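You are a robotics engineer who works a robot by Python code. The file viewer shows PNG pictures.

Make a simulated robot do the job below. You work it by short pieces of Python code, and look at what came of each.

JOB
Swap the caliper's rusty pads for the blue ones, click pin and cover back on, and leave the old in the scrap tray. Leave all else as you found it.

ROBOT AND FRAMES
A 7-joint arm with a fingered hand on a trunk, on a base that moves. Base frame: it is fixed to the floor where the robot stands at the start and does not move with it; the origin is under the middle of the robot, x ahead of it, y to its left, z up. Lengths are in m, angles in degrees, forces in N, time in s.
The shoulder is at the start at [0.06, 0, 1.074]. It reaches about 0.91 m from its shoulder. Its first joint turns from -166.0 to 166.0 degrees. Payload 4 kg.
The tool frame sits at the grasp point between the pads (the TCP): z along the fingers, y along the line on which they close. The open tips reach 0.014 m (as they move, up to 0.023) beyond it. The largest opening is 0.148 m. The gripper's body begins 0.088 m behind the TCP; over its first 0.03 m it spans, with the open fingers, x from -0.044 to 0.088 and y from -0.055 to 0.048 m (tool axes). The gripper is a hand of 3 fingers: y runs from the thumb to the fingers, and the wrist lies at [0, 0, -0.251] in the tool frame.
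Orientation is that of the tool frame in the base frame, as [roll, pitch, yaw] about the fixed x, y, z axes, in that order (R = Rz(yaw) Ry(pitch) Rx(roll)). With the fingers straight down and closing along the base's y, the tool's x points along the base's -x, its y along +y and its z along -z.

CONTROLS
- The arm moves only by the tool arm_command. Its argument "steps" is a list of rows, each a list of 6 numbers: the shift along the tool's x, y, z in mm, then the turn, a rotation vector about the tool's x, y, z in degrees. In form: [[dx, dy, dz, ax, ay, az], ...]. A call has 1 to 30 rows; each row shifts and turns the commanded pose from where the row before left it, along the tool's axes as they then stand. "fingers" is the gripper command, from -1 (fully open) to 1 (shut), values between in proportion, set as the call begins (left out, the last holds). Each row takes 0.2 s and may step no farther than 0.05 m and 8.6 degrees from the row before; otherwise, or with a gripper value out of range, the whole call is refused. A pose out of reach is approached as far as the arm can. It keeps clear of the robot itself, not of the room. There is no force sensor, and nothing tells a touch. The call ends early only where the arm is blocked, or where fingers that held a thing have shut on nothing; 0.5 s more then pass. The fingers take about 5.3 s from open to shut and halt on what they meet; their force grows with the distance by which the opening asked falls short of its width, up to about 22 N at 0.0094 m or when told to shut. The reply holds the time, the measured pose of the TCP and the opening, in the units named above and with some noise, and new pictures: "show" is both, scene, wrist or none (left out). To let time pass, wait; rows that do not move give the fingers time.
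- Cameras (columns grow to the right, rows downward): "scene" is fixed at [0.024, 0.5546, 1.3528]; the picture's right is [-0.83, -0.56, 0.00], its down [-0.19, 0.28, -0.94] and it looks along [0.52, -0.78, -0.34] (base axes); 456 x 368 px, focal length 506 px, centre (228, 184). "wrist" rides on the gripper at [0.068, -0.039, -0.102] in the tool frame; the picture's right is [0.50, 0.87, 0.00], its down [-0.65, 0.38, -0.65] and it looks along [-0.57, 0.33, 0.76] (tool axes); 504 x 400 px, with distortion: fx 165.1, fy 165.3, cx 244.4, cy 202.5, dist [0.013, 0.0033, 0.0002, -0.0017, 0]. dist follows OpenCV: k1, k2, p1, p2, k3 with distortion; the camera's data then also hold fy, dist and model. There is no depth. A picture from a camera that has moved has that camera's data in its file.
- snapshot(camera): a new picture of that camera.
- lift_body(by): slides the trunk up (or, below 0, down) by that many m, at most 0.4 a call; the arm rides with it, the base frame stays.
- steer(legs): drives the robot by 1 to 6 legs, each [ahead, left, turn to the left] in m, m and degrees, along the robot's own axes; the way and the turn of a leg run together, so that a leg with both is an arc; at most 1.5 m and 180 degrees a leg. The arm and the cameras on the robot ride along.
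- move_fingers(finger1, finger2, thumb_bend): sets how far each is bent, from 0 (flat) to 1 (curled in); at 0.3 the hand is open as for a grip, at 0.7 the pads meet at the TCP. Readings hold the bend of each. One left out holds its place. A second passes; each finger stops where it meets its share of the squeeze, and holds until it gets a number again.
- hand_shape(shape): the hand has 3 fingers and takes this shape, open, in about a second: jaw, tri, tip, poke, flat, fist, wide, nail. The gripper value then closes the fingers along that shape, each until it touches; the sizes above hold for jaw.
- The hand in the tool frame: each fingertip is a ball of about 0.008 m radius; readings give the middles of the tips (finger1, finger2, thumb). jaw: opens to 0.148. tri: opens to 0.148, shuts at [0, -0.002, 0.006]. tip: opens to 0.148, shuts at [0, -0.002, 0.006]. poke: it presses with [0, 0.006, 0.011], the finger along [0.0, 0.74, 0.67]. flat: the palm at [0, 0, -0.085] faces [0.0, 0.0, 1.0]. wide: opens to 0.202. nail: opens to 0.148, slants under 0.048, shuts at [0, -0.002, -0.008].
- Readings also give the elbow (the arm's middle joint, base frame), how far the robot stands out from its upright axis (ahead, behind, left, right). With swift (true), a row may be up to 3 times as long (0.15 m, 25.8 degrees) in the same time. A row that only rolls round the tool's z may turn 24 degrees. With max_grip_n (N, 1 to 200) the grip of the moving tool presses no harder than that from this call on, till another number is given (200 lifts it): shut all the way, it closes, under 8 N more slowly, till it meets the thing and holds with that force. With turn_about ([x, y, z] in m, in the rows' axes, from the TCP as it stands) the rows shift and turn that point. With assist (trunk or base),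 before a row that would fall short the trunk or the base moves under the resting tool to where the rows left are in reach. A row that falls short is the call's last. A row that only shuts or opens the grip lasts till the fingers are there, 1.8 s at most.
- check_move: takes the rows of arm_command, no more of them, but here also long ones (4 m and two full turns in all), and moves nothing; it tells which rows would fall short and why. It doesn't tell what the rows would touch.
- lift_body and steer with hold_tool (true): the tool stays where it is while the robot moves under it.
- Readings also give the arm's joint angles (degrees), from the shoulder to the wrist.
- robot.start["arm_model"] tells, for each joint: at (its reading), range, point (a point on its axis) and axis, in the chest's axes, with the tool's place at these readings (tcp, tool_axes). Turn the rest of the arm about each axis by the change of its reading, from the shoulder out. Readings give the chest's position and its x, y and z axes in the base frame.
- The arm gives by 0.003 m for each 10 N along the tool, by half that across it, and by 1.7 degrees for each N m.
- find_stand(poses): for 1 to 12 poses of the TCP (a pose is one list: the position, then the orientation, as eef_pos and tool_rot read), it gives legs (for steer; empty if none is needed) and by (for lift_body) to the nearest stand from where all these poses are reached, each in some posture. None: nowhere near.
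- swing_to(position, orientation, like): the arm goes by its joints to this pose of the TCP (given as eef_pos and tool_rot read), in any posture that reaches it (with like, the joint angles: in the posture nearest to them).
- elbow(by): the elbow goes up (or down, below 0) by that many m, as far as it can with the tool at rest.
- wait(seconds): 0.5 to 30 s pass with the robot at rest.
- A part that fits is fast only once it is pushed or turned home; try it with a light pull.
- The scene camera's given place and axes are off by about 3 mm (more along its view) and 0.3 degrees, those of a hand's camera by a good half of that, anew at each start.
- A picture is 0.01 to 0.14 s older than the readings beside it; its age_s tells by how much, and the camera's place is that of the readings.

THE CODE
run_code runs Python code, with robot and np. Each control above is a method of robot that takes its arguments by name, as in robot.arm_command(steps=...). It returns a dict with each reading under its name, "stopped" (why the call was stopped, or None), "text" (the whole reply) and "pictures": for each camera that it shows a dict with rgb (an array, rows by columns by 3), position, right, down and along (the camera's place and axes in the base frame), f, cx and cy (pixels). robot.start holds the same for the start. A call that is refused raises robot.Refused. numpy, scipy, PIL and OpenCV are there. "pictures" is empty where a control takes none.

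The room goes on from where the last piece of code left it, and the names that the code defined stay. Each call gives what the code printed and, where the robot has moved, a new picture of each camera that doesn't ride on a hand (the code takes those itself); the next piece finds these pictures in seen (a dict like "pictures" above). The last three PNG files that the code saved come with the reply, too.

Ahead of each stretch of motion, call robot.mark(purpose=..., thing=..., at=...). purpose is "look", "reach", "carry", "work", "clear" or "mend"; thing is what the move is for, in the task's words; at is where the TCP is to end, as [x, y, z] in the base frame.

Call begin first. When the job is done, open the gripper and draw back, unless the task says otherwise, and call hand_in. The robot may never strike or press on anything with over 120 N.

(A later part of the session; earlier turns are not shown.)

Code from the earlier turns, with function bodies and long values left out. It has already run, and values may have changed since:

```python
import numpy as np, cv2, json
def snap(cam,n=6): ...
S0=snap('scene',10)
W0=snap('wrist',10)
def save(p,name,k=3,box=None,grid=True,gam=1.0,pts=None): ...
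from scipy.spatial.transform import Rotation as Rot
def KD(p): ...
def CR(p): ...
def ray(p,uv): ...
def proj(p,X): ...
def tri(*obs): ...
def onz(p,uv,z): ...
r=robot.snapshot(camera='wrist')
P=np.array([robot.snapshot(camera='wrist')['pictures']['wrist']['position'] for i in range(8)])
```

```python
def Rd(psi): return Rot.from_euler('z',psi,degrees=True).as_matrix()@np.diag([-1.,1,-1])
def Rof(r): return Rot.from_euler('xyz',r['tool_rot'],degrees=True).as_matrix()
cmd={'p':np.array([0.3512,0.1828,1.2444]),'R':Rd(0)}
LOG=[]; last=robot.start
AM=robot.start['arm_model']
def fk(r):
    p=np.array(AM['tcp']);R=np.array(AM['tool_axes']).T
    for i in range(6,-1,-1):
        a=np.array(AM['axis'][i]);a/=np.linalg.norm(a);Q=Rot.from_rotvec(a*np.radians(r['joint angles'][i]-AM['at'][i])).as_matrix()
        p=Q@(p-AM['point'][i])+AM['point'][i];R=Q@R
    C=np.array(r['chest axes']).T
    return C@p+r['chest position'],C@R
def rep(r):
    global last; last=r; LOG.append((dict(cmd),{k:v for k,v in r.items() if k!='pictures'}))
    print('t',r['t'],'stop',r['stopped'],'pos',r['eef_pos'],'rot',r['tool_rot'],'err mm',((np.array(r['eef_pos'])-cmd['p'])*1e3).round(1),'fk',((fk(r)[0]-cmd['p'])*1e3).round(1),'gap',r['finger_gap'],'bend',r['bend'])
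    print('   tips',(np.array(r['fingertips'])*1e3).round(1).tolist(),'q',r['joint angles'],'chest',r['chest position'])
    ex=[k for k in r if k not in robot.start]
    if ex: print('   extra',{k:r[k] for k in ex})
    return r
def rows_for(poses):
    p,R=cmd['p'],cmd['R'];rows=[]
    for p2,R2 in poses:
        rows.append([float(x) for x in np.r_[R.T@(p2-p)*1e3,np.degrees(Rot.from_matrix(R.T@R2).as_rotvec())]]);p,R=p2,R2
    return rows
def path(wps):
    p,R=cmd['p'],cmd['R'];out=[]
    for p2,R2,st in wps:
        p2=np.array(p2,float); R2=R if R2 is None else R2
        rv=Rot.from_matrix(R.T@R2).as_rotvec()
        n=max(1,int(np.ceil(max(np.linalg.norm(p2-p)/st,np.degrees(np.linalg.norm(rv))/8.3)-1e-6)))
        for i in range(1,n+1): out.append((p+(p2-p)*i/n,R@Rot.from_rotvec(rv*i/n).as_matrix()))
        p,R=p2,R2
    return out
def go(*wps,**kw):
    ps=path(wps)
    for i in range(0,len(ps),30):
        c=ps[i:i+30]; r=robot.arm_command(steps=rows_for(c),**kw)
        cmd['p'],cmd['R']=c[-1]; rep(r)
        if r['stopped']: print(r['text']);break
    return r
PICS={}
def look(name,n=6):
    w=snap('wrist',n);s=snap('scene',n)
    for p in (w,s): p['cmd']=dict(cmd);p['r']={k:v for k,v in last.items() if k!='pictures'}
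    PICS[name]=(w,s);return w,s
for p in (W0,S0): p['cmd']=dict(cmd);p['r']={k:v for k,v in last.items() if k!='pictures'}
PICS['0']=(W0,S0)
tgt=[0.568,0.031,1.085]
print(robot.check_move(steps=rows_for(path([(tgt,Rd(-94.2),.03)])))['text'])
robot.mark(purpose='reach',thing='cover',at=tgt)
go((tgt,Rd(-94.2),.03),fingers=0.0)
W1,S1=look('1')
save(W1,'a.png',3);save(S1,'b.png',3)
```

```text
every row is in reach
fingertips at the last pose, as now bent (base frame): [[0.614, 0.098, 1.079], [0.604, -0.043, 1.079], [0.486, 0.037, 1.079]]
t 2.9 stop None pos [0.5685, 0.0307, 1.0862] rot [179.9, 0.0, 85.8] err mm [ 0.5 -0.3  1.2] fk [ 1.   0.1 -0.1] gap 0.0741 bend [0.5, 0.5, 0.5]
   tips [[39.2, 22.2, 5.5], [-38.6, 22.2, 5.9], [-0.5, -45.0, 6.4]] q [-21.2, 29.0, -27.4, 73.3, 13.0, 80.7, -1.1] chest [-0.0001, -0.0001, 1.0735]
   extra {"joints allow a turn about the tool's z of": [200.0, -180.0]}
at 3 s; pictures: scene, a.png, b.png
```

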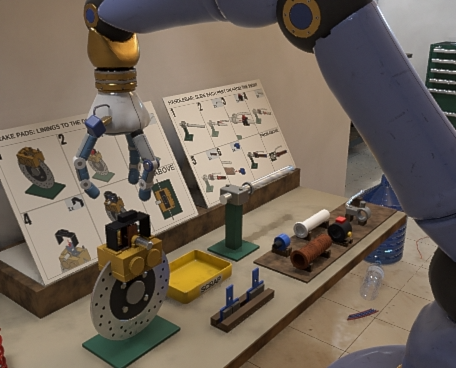

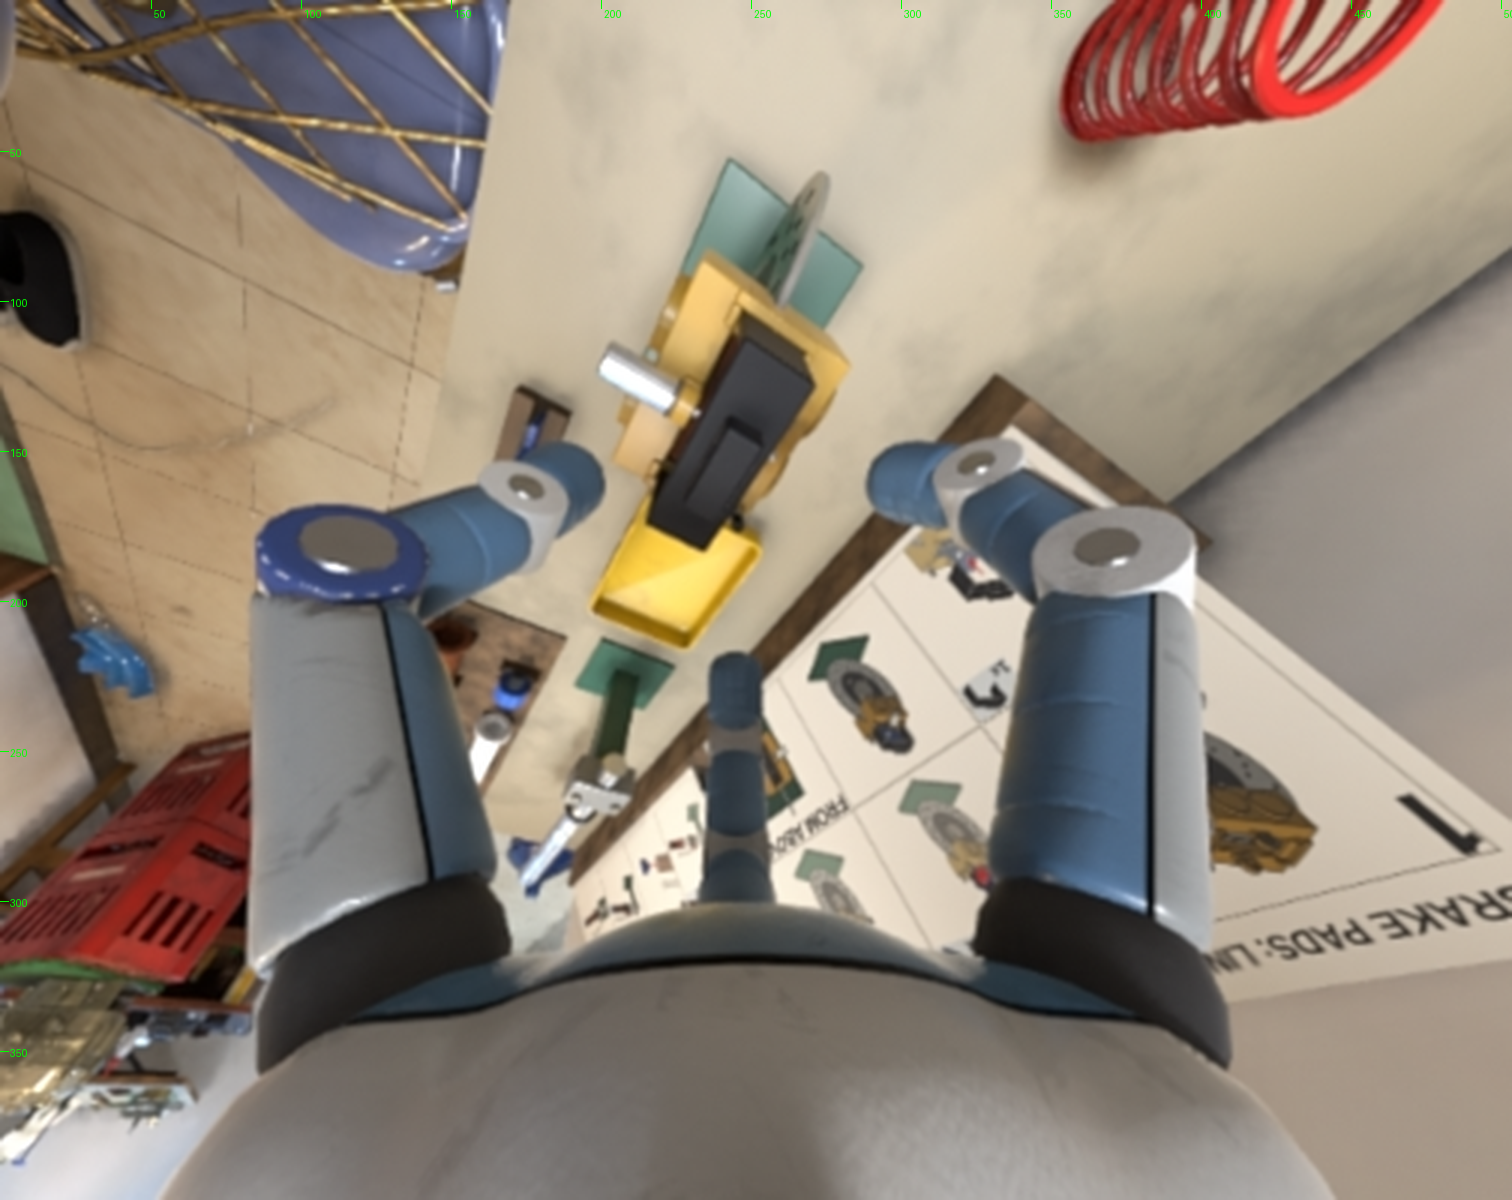

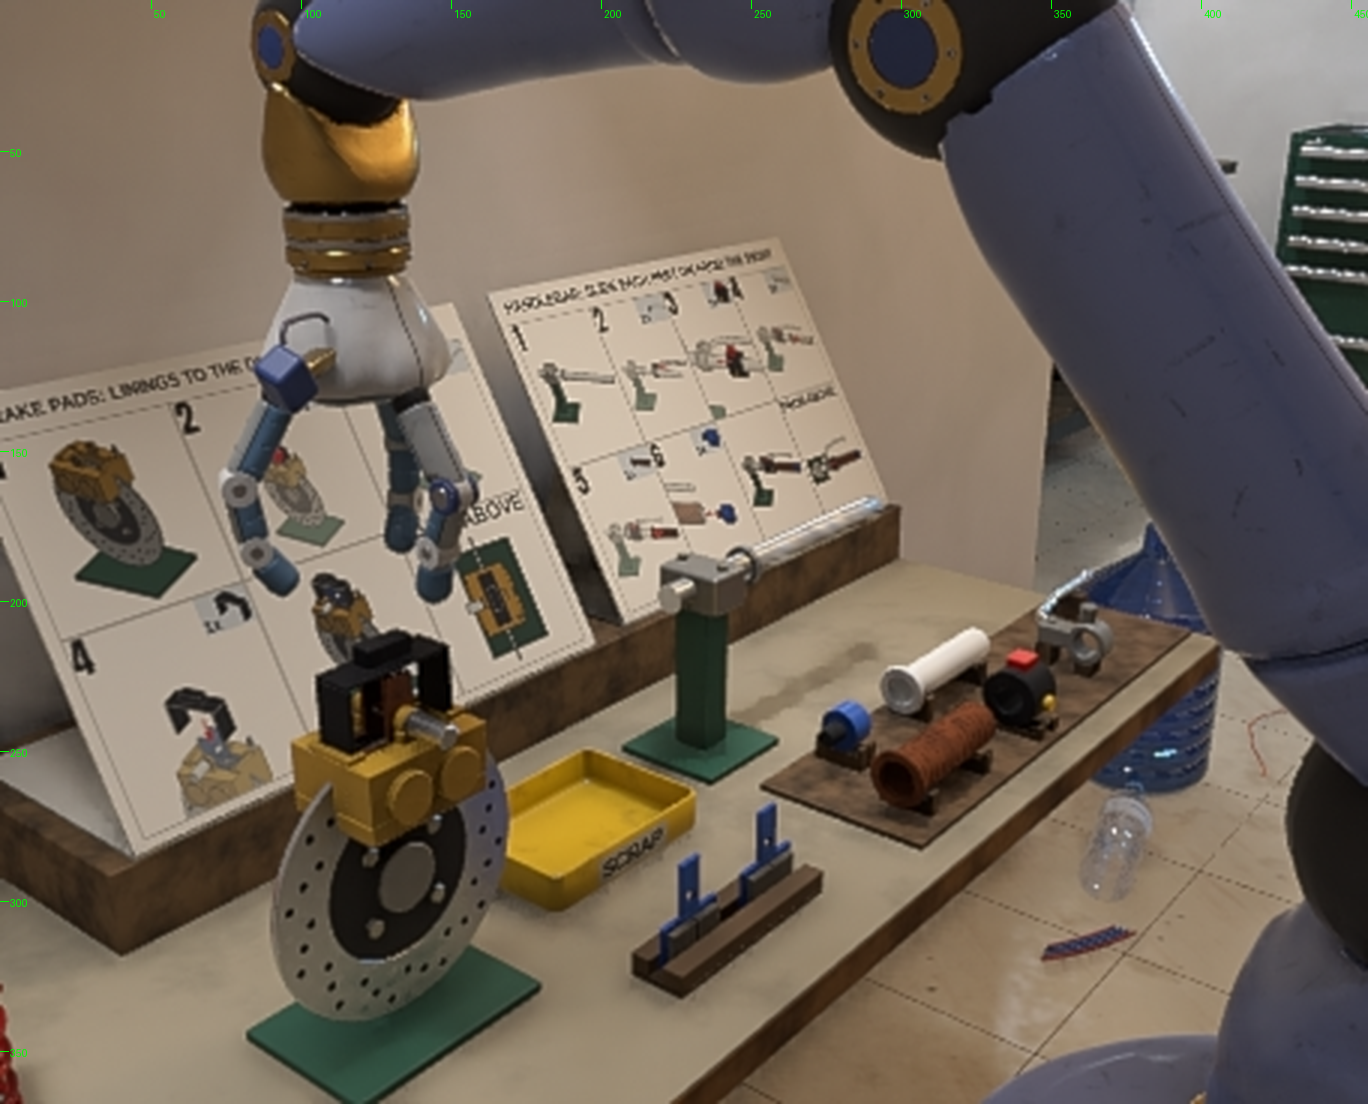

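```python
save(W1,'a.png',10,(185,75,300,195),gam=.65);save(S1,'b.png',9,(60,120,180,260),gam=.7)
print({k:v for k,v in W1.items() if k not in('rgb','r')})
for w in (W0,W1):
    R=Rof(w['r']);print(R.T@(w['position']-w['r']['eef_pos']),CR(w)@R)
```

```text
{'position': array([0.5343, 0.1024, 1.1891]), 'right': array([0.9002, 0.4354, 0.0011]), 'down': array([ 0.3282, -0.6802,  0.6554]), 'along': array([ 0.2861, -0.5897, -0.7552]), 'f': 165.1, 'cx': 244.4, 'cy': 202.5, 'fy': 165.3, 'dist': array([ 0.013 ,  0.0033,  0.0002, -0.0017,  0.    ]), 'model': 'radial', 'age_s': 0.101, 'cmd': {'p': array([0.568, 0.031, 1.085]), 'R': array([[ 0.0732,  0.9973,  0.    ],
       [ 0.9973, -0.0732,  0.    ],
       [ 0.    ,  0.    , -1.    ]])}}
[ 0.0676 -0.0406 -0.1032] [[ 0.5013  0.8653  0.0024]
 [-0.6543  0.3808 -0.6533]
 [-0.5662  0.3259  0.7572]]
[ 0.069  -0.0392 -0.103 ] [[ 0.5002  0.8659  0.0004]
 [-0.6543  0.3783 -0.6547]
 [-0.5672  0.3272  0.7558]]
at 3 s; pictures: a.png, b.png
```

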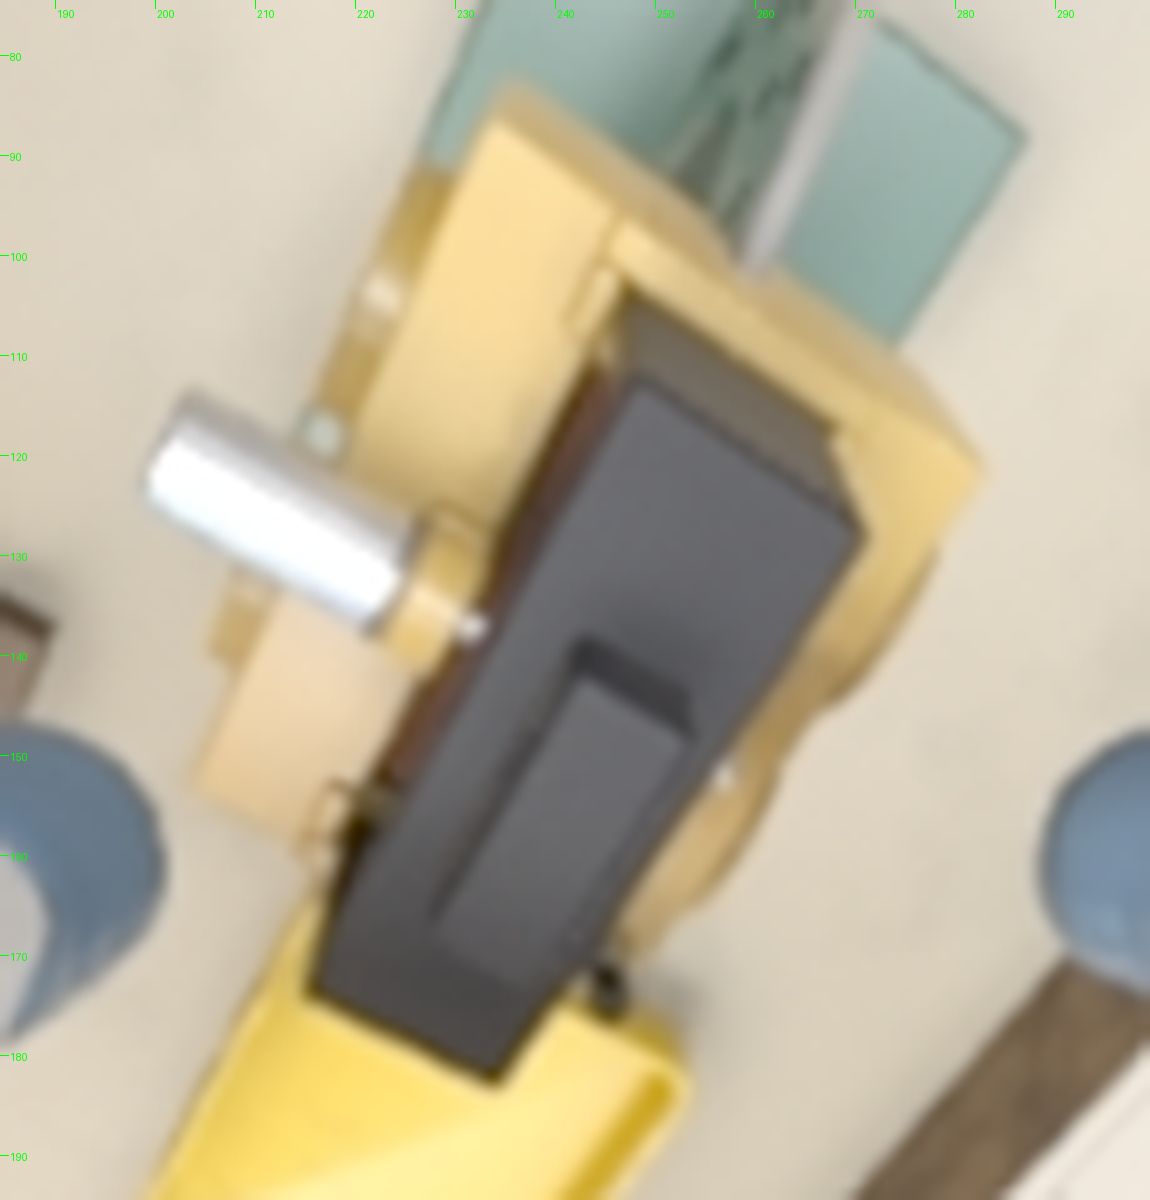

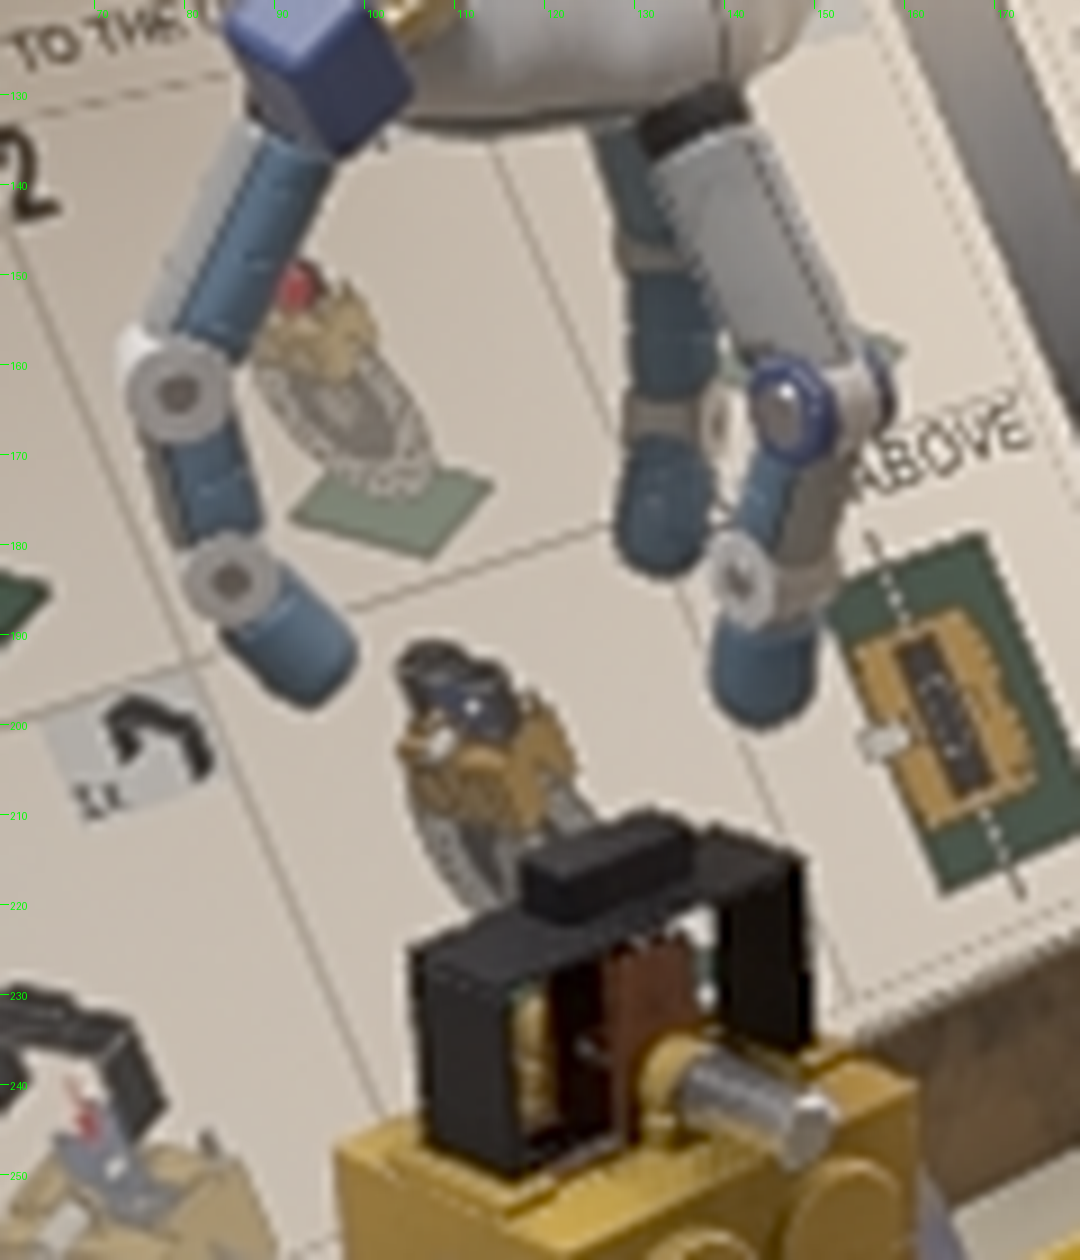

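```python
for n,a,b in [('cal top corner',(122.5,258.7),(234,86.3)),('cal far corner',(96.5,247.3),(283,121.5)),('cal R corner',(161.3,239.8),(204,153)),
 ('cover near L',(115.3,228.8),(248.5,112)),('cover far L',(105,224.8),(271,128.3)),('cover near R',(149,214.8),(215,174)),('cover far R',(138.8,211),(234,183.3)),
 ('rib',(122,216.8),(243,142)),('rib',(117.4,214.9),(253.7,148.7)),('rib',(136.6,210.8),(228,168)),('base',(81.5,344),(287.3,88.3)),('pin end',(149.3,245.3),(201,118.7))]:
    print(n,*tri((S0,a),(W1,b)))
for z in (1.028,1.031):
  q=np.array([onz(W1,uv,z) for uv in [(248.5,112),(271,128.3),(234,183.3),(215,174)]]);print(q,q.mean(0))
for w,s in PICS.values():
    T=w['cmd']['p']+np.array(w['r']['fingertips'])@w['cmd']['R'].T
    print(proj(s,T),proj(w,T))
T=cmd['p']+np.array(last['fingertips'])@cmd['R'].T
save(S1,'b.png',12,(70,160,160,230),gam=.7,pts=proj(S1,T))
save(W1,'a.png',6,(150,130,350,260),gam=.7,pts=proj(W1,T))
```

```text
cal top corner [0.5345 0.079  0.9893] [array([-0.1,  0. ]), array([-0.,  0.])]
cal far corner [0.5971 0.0734 0.9884] [array([ 0., -0.]), array([ 0.1, -0. ])]
cal R corner [ 0.5275 -0.0011  0.99  ] [array([-0.3,  0.1]), array([-0.3,  0.2])]
cover near L [0.5524 0.0727 1.0317] [array([-0.4,  0.1]), array([-0.5,  0.3])]
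cover far L [0.577  0.0699 1.0311] [array([-0.1,  0. ]), array([-0.2,  0.1])]
cover near R [0.5471 0.0026 1.0311] [array([ 0.1, -0.1]), array([ 0.2, -0.1])]
cover far R [0.5707 0.0009 1.0317] [array([ 0.2, -0.1]), array([ 0.3, -0.2])]
rib [0.5577 0.0516 1.0426] [array([-0., -0.]), array([-0.,  0.])]
rib [0.5691 0.0502 1.0425] [array([-0.1,  0. ]), array([-0.1,  0.1])]
rib [0.5554 0.0218 1.0427] [array([-0., -0.]), array([0., 0.])]
base [0.6274 0.0995 0.8087] [array([0.2, 0. ]), array([ 0.2, -0.1])]
pin end [0.5146 0.0402 1.0012] [array([ 0.1, -0. ]), array([ 0.1, -0.1])]
[[ 0.5531  0.0723  1.028 ]
 [ 0.578   0.0694  1.028 ]
 [ 0.5714 -0.0019  1.028 ]
 [ 0.5472  0.0004  1.028 ]] [0.5624 0.035  1.028 ]
[[0.5527 0.0729 1.031 ]
 [0.5771 0.07   1.031 ]
 [0.5707 0.0001 1.031 ]
 [0.547  0.0023 1.031 ]] [0.5619 0.0363 1.031 ]
[[194.7795 144.8401]
 [ 81.4738 123.8233]
 [210.7903 110.9317]] [[355.8559 135.8329]
 [245.5487 246.7679]
 [135.6055 135.9642]]
[[ 95.5618 193.0463]
 [134.0578 180.0134]
 [145.3359 195.9922]] [[296.816  161.7078]
 [243.4335 223.8364]
 [189.3335 162.0528]]
at 3 s; pictures: b.png, a.png
```

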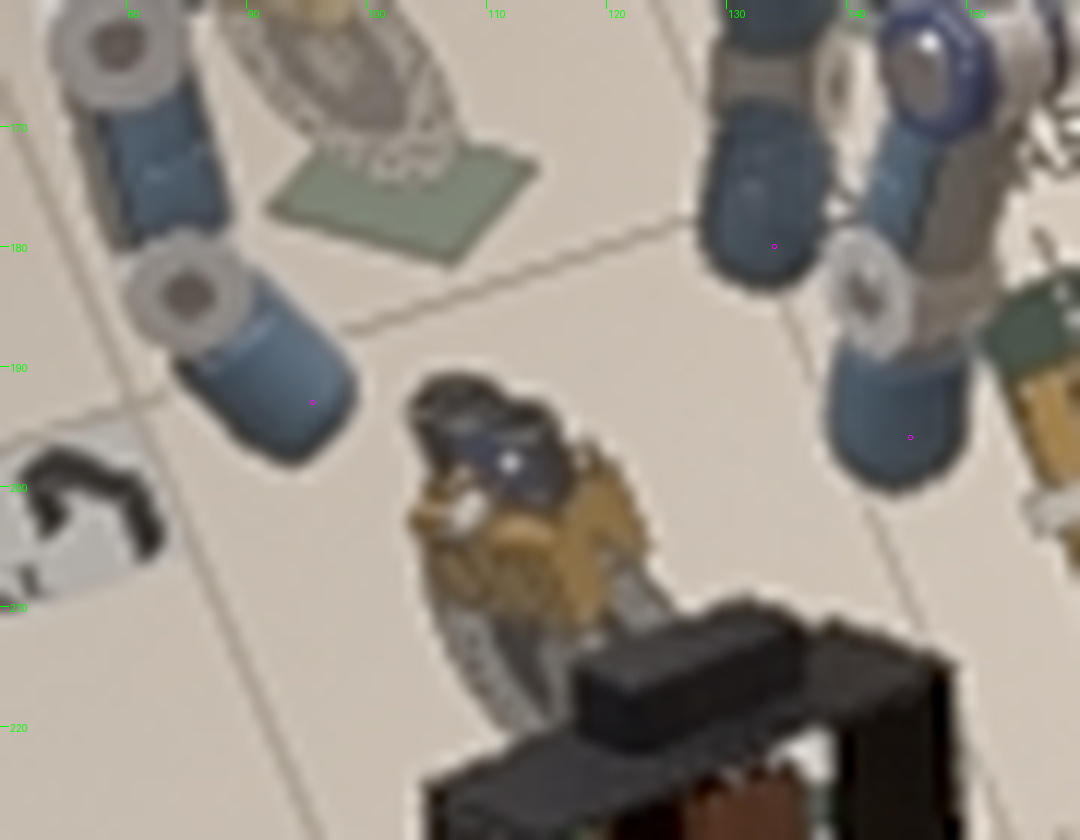

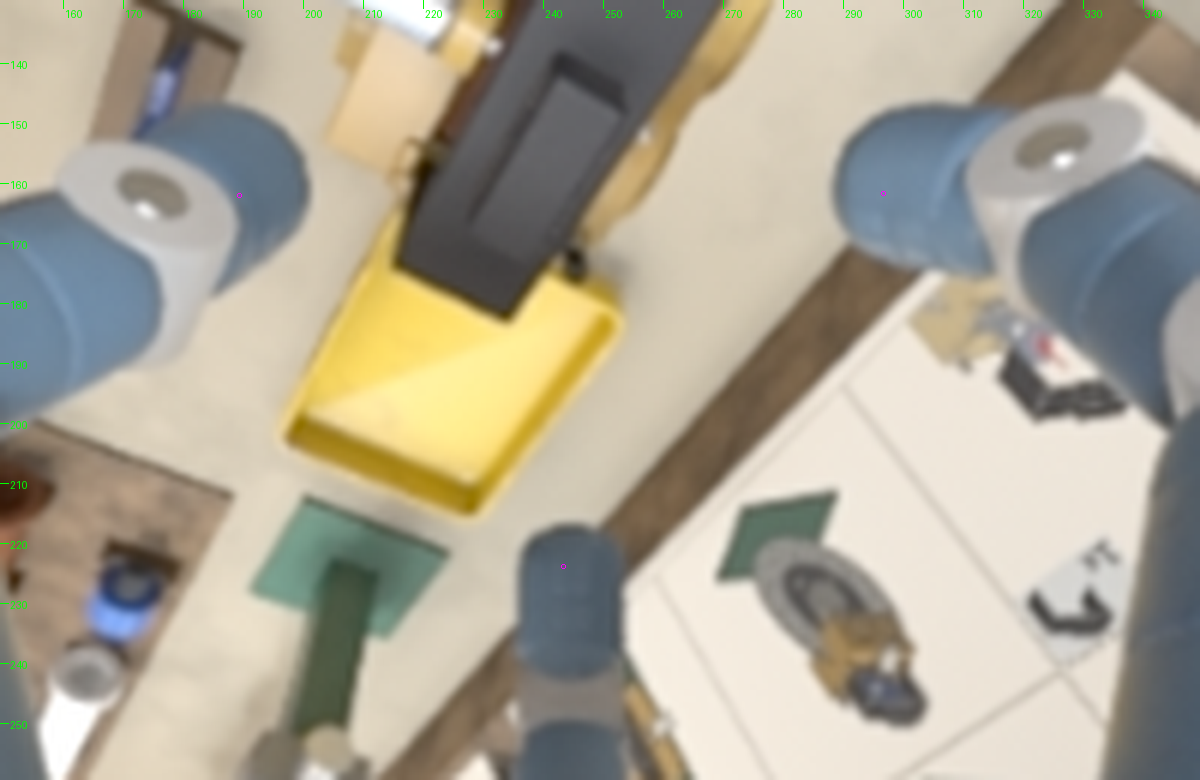

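```python
for i in range(4):
    r=rep(robot.wait(seconds=0.5)); p=robot.snapshot(camera='wrist')['pictures']['wrist']; print('   cam',p['position'],p['along'],Rof(r).T@(p['position']-r['eef_pos']))
W1b=snap('wrist',6)
g=lambda p:np.asarray(p['rgb'],np.float32).mean(2)
print(cv2.phaseCorrelate(g(W1)[70:200,200:290],g(W1b)[70:200,200:290]))
```

```text
t 3.4 stop None pos [0.5687, 0.0306, 1.086] rot [179.8, 0.2, 85.9] err mm [ 0.7 -0.4  1. ] fk [ 1.6 -0.5  0.8] gap 0.0741 bend [0.5, 0.5, 0.5]
   tips [[39.2, 22.2, 5.5], [-38.6, 22.2, 5.9], [-0.5, -45.0, 6.4]] q [-21.2, 28.8, -27.4, 73.4, 12.9, 80.5, -1.2] chest [0.0002, -0.0001, 1.0735]
   cam [0.5341 0.1018 1.1893] [ 0.2877 -0.5883 -0.7558] [ 0.0682 -0.0392 -0.1037]
t 3.9 stop None pos [0.5687, 0.0306, 1.086] rot [179.7, 0.2, 85.9] err mm [ 0.7 -0.4  1. ] fk [ 1.1 -0.6  0.3] gap 0.0741 bend [0.5, 0.5, 0.5]
   tips [[39.2, 22.2, 5.5], [-38.6, 22.2, 5.9], [-0.5, -45.0, 6.4]] q [-21.2, 28.8, -27.4, 73.5, 12.9, 80.5, -1.3] chest [0.0002, -0.0001, 1.0735]
   cam [0.534  0.1019 1.1894] [ 0.2879 -0.5882 -0.7558] [ 0.0683 -0.0392 -0.1038]
t 4.4 stop None pos [0.5687, 0.0306, 1.086] rot [179.8, 0.2, 85.9] err mm [ 0.7 -0.4  1. ] fk [ 1.1 -0.6  0.3] gap 0.0741 bend [0.5, 0.5, 0.5]
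   tips [[39.2, 22.2, 5.5], [-38.6, 22.2, 5.9], [-0.5, -45.0, 6.4]] q [-21.2, 28.8, -27.4, 73.5, 12.9, 80.5, -1.3] chest [0.0002, -0.0001, 1.0735]
   cam [0.534  0.1019 1.1894] [ 0.2879 -0.5882 -0.7558] [ 0.0683 -0.0393 -0.1038]
t 4.9 stop None pos [0.5687, 0.0306, 1.086] rot [179.8, 0.2, 85.9] err mm [ 0.7 -0.4  1. ] fk [ 1.1 -0.6  0.3] gap 0.0741 bend [0.5, 0.5, 0.5]
   tips [[39.2, 22.2, 5.5], [-38.6, 22.2, 5.9], [-0.5, -45.0, 6.4]] q [-21.2, 28.8, -27.4, 73.5, 12.9, 80.5, -1.3] chest [0.0002, -0.0001, 1.0735]
   cam [0.534  0.1019 1.1894] [ 0.2879 -0.5882 -0.7558] [ 0.0683 -0.0393 -0.1038]
((-0.09585579973553138, 0.24992880853842792), 0.9844780065591443)
at 5 s; pictures: scene
```

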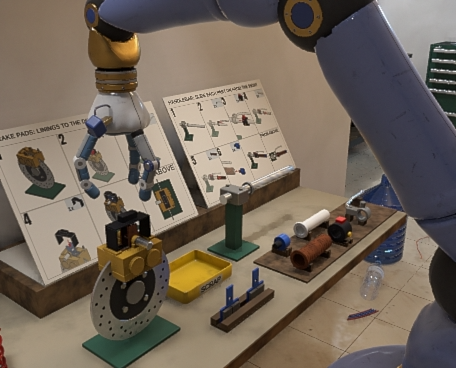

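```python
W1,S1=look('1')
tgt=[0.5690,0.0351,1.044]
robot.mark(purpose='reach',thing='cover',at=tgt)
go((tgt,Rd(-94.9),.008),fingers=0.45)
W2,S2=look('2')
T=cmd['p']+np.array(last['fingertips'])@cmd['R'].T
save(W2,'a.png',7,(165,100,325,250),gam=.65,pts=proj(W2,T));save(S2,'b.png',12,(85,180,175,270),gam=.65,pts=proj(S2,T))
print(W2['position'],W1['position'])
```

```text
t 6.8 stop None pos [0.5695, 0.0355, 1.0437] rot [179.8, 0.1, 85.0] err mm [ 0.5  0.4 -0.3] fk [ 0.4  0.6 -0.5] gap 0.0416 bend [0.59, 0.59, 0.58]
   tips [[24.3, 14.2, 5.9], [-23.3, 14.4, 5.7], [-0.7, -27.1, 6.1]] q [-23.4, 30.4, -29.1, 79.1, 14.8, 74.1, -1.3] chest [0.0001, -0.0001, 1.0735]
   extra {"joints allow a turn about the tool's z of": [200.0, -190.0]}
[0.5365 0.1066 1.1446] [0.534  0.1019 1.1894]
at 7 s; pictures: scene, a.png, b.png
```

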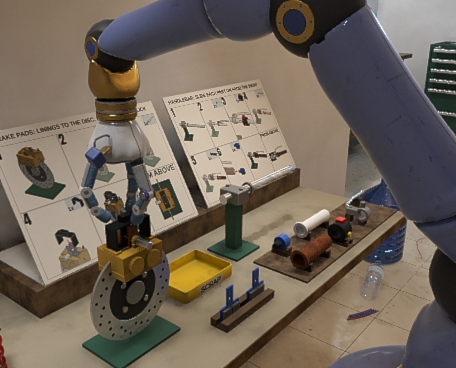

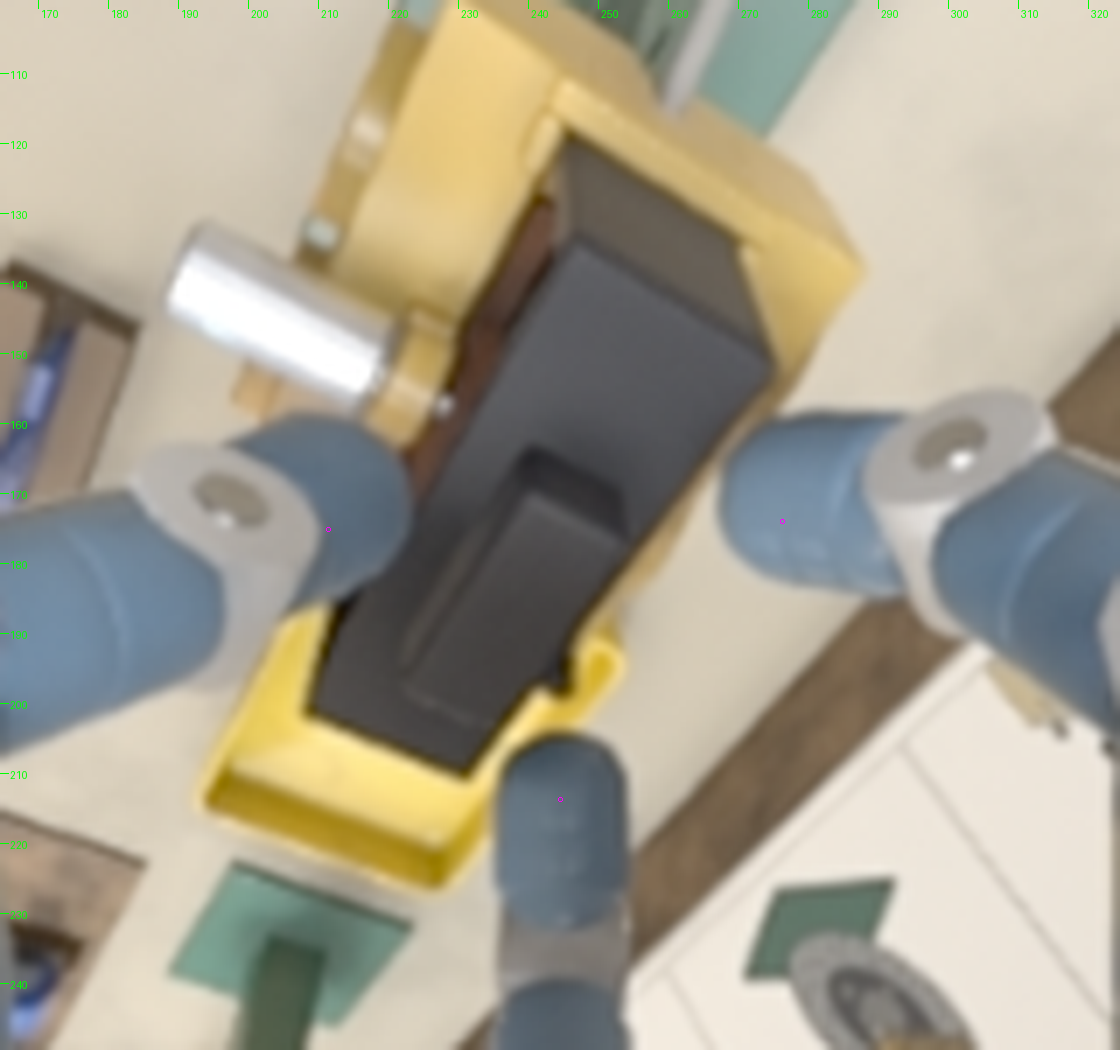

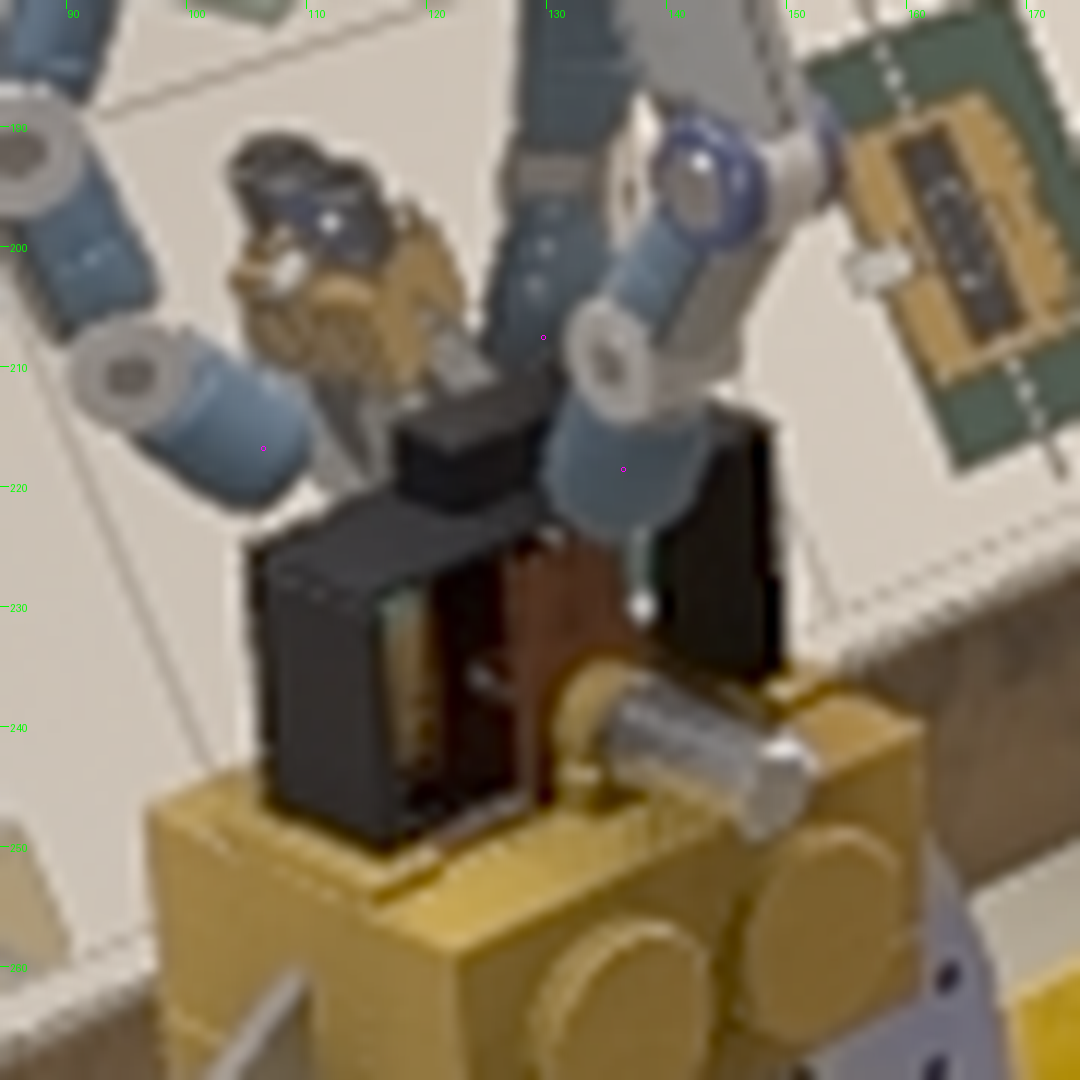

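```python
for k,(w,s) in PICS.items():
    R=w['cmd']['R'];print(k,(R.T@(w['position']-w['cmd']['p'])*1e3).round(1), np.degrees(Rot.from_matrix((CR(w)@R).T@np.array([[.5,.866,0],[-.6547,.378,-.6547],[-.567,.3273,.7559]])).as_rotvec()))
for n,a,b,c in [('cal far corner',(96.5,247.3),(283,121.5),(288,138.3)),
 ('cover near L',(115.3,228.8),(248.5,112),(247.3,133.5)),('cover far L',(105,224.8),(271,128.3),(275.5,152)),('cover near R',(149,214.8),(215,174),(208,201.5)),('cover far R',(138.8,211),(234,183.3),(231.7,210.8)),
 ('rib',(122,216.8),(243,142),(239.5,169.5)),('rib',(117.4,214.9),(253.7,148.7),(254,177))]:
    b=np.array(b)+[-.1,.25]
    print(n,*tri((S0,a),(W2,c)),tri((S0,a),(W1,b))[0])
save(W2,'a.png',3);save(W1,'b.png',3)
```

```text
0 [  67.7  -40.2 -103.4] [ 0.0705  0.0214 -0.0844]
1 [  68.2  -39.1 -104.4] [-0.1548  0.0756 -0.0843]
2 [  68.5  -38.5 -100.6] [-0.0955 -0.0646  0.1967]
cal far corner [0.5976 0.0728 0.988 ] [array([ 0., -0.]), array([ 0.1, -0. ])] [0.5974 0.073  0.9882]
cover near L [0.5536 0.0724 1.031 ] [array([-0.8,  0.2]), array([-1.5,  0.8])] [0.5525 0.0723 1.0315]
cover far L [0.578  0.0696 1.0307] [array([-0.4,  0. ]), array([-0.8,  0.3])] [0.5772 0.0695 1.0309]
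cover near R [0.5476 0.0031 1.0306] [array([-0.3,  0.3]), array([-0.5,  0.5])] [0.5473 0.0021 1.0311]
cover far R [0.5714 0.0017 1.0311] [array([-0.4,  0.3]), array([-0.6,  0.6])] [0.571  0.0004 1.0316]
rib [0.5578 0.052  1.0425] [array([-0.3,  0.1]), array([-0.5,  0.3])] [0.5579 0.0512 1.0424]
rib [0.5697 0.0504 1.0422] [array([-0.5,  0.1]), array([-0.8,  0.5])] [0.5693 0.0498 1.0423]
at 7 s; pictures: a.png, b.png
```

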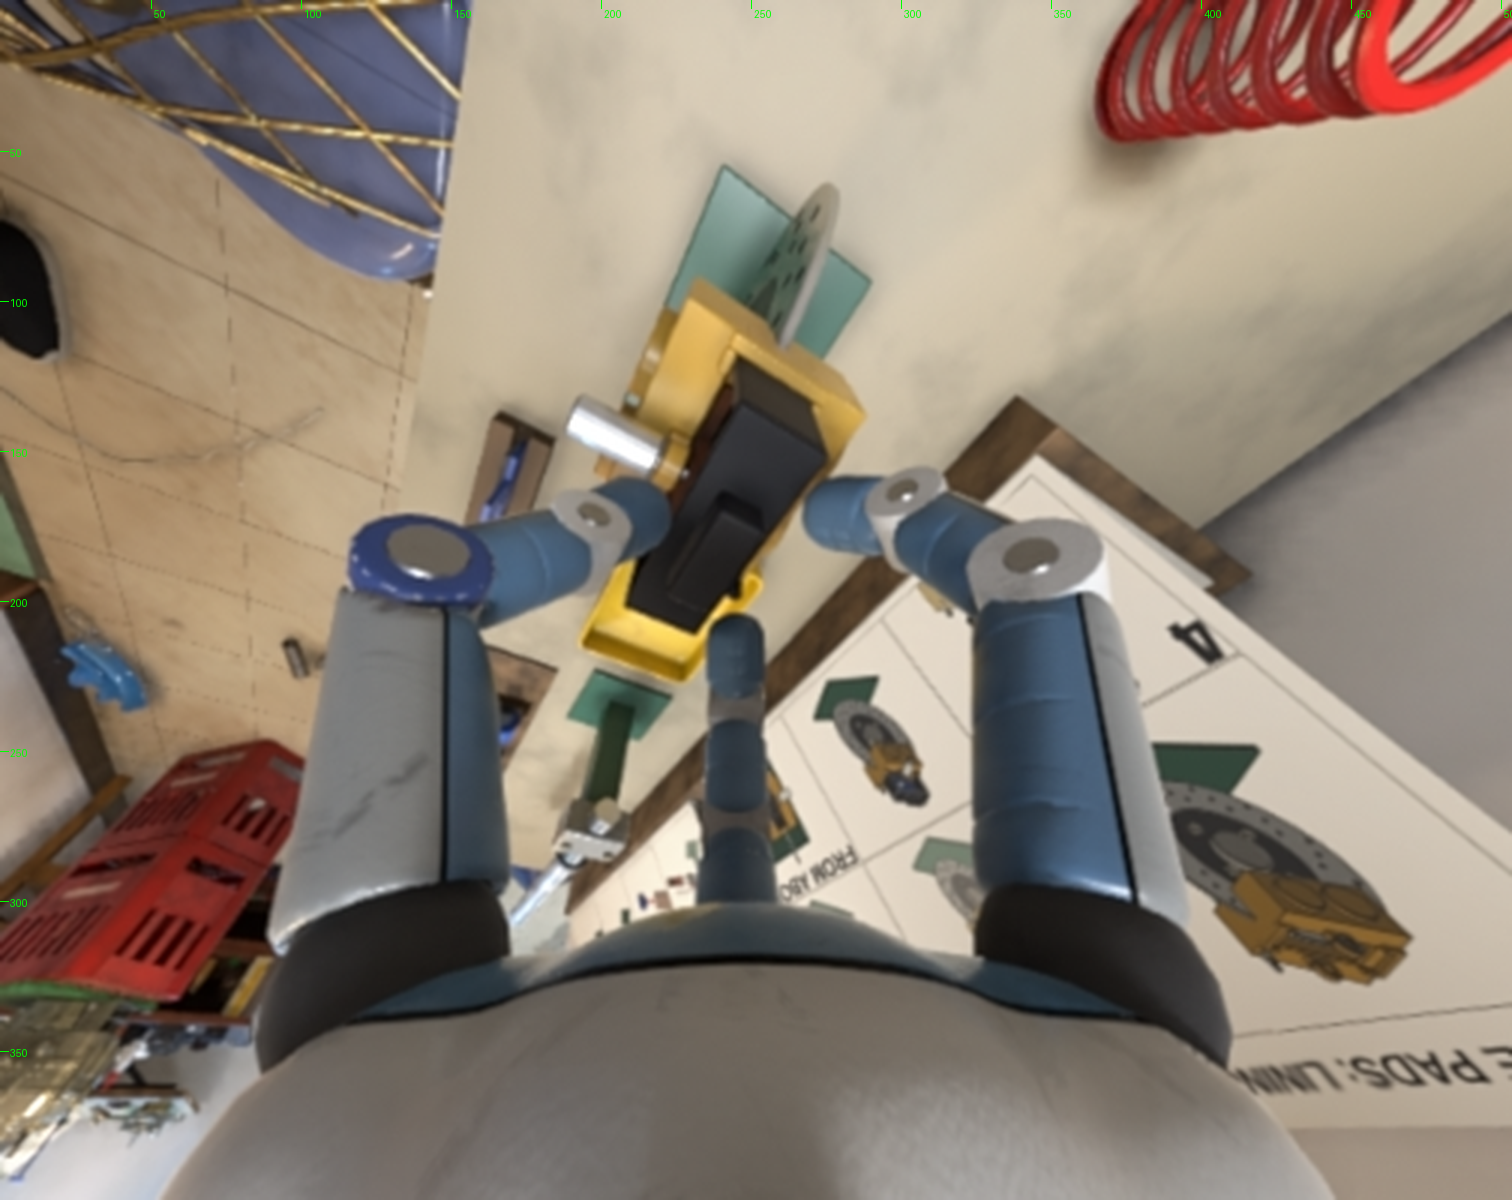

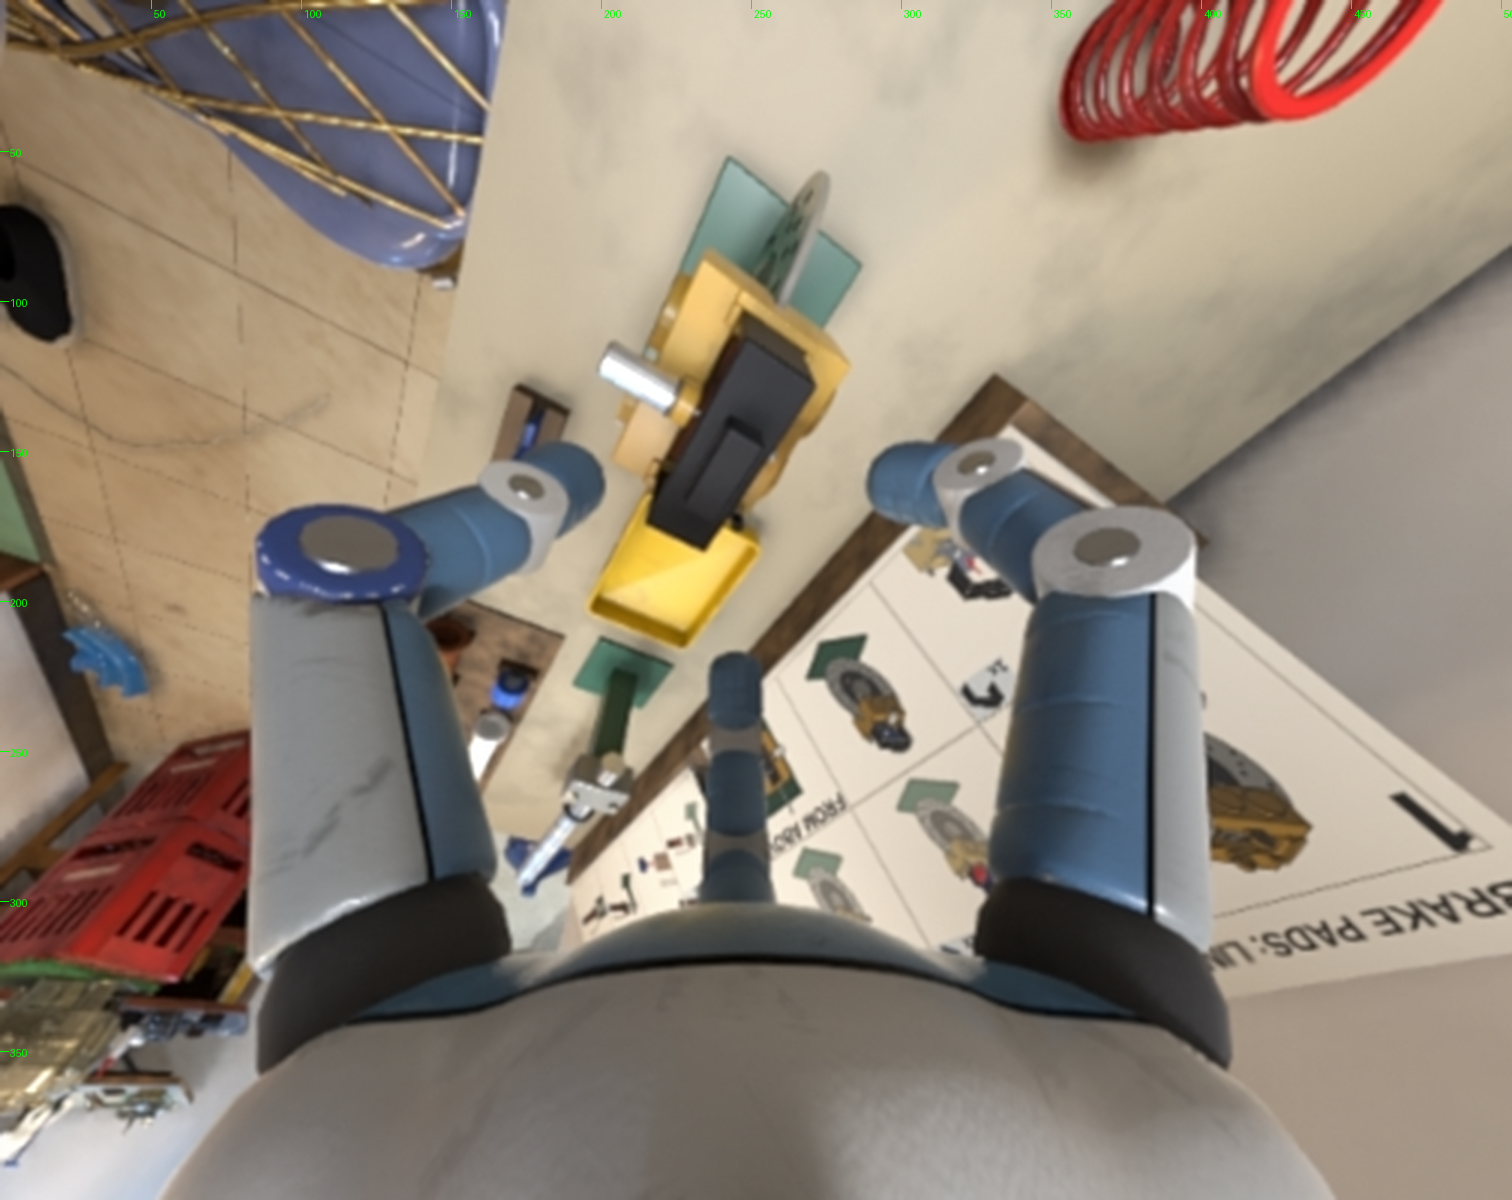

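```python
tgt=[0.5692,0.0355,1.046]
robot.mark(purpose='reach',thing='cover',at=tgt)
go((tgt,None,.008))
rep(robot.move_fingers(finger1=0.70,finger2=0.70,thumb_bend=0.66))
print(last['text'])
def view(name,wb=(165,100,325,250),sb=(85,180,175,270),kw=7,ks=12,gam=.65):
    w,s=look(name)
    T=cmd['p']+np.array(last['fingertips'])@cmd['R'].T
    save(w,'a.png',kw,wb,gam=gam);save(s,'b.png',ks,sb,gam=gam)
    print('cam in cmd tool',(cmd['R'].T@(w['position']-cmd['p'])*1e3).round(1))
    return w,s
W3,S3=view('3')
```

```text
t 7.4 stop None pos [0.5702, 0.036, 1.0462] rot [179.8, 0.1, 84.9] err mm [1.  0.5 0.2] fk [ 0.1  0.3 -0.9] gap 0.0416 bend [0.59, 0.59, 0.58]
   tips [[24.3, 14.2, 5.9], [-23.3, 14.4, 5.7], [-0.7, -27.1, 6.1]] q [-23.4, 30.4, -29.1, 78.8, 14.7, 74.5, -1.2] chest [0.0002, -0.0001, 1.0735]
   extra {"joints allow a turn about the tool's z of": [200.0, -190.0]}
t 8.6 stop None pos [0.5687, 0.0357, 1.047] rot [179.6, 0.1, 85.0] err mm [-0.5  0.2  1. ] fk [-0.7 -0.4  0.3] gap 0.0173 bend [0.62, 0.62, 0.66]
   tips [[14.9, 10.5, 11.1], [-15.0, 11.1, 10.5], [-0.5, -17.2, 6.8]] q [-23.5, 30.1, -29.2, 79.1, 14.6, 74.2, -1.2] chest [-0.0004, -0.0001, 1.0734]
t: 8.6
eef_pos: [0.5687, 0.0357, 1.047]
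tool_rot: [179.6, 0.1, 85.0]
finger_gap: 0.0173
shape: fingers
bend: [0.62, 0.62, 0.66]
fingertips: [[0.0149, 0.0105, 0.0111], [-0.015, 0.0111, 0.0105], [-0.0005, -0.0172, 0.0068]]
joint angles: [-23.5, 30.1, -29.2, 79.1, 14.6, 74.2, -1.2]
elbow: [0.2464, 0.0641, 1.3498]
trunk travel left (down, up): [-0.509, 0.081]
robot x, y, heading: [-0.0019, 0.0028, 0.1]
stands out: [0.617, 0.285, 0.312, 0.261]
chest position: [-0.0004, -0.0001, 1.0734]
chest axes: [[1.0, 0.0, 0.0005], [0.0, 1.0, -0.0001], [-0.0005, 0.0001, 1.0]]
cam in cmd tool [  68.1  -40.3 -103.4]
at 9 s; pictures: scene, a.png, b.png
```

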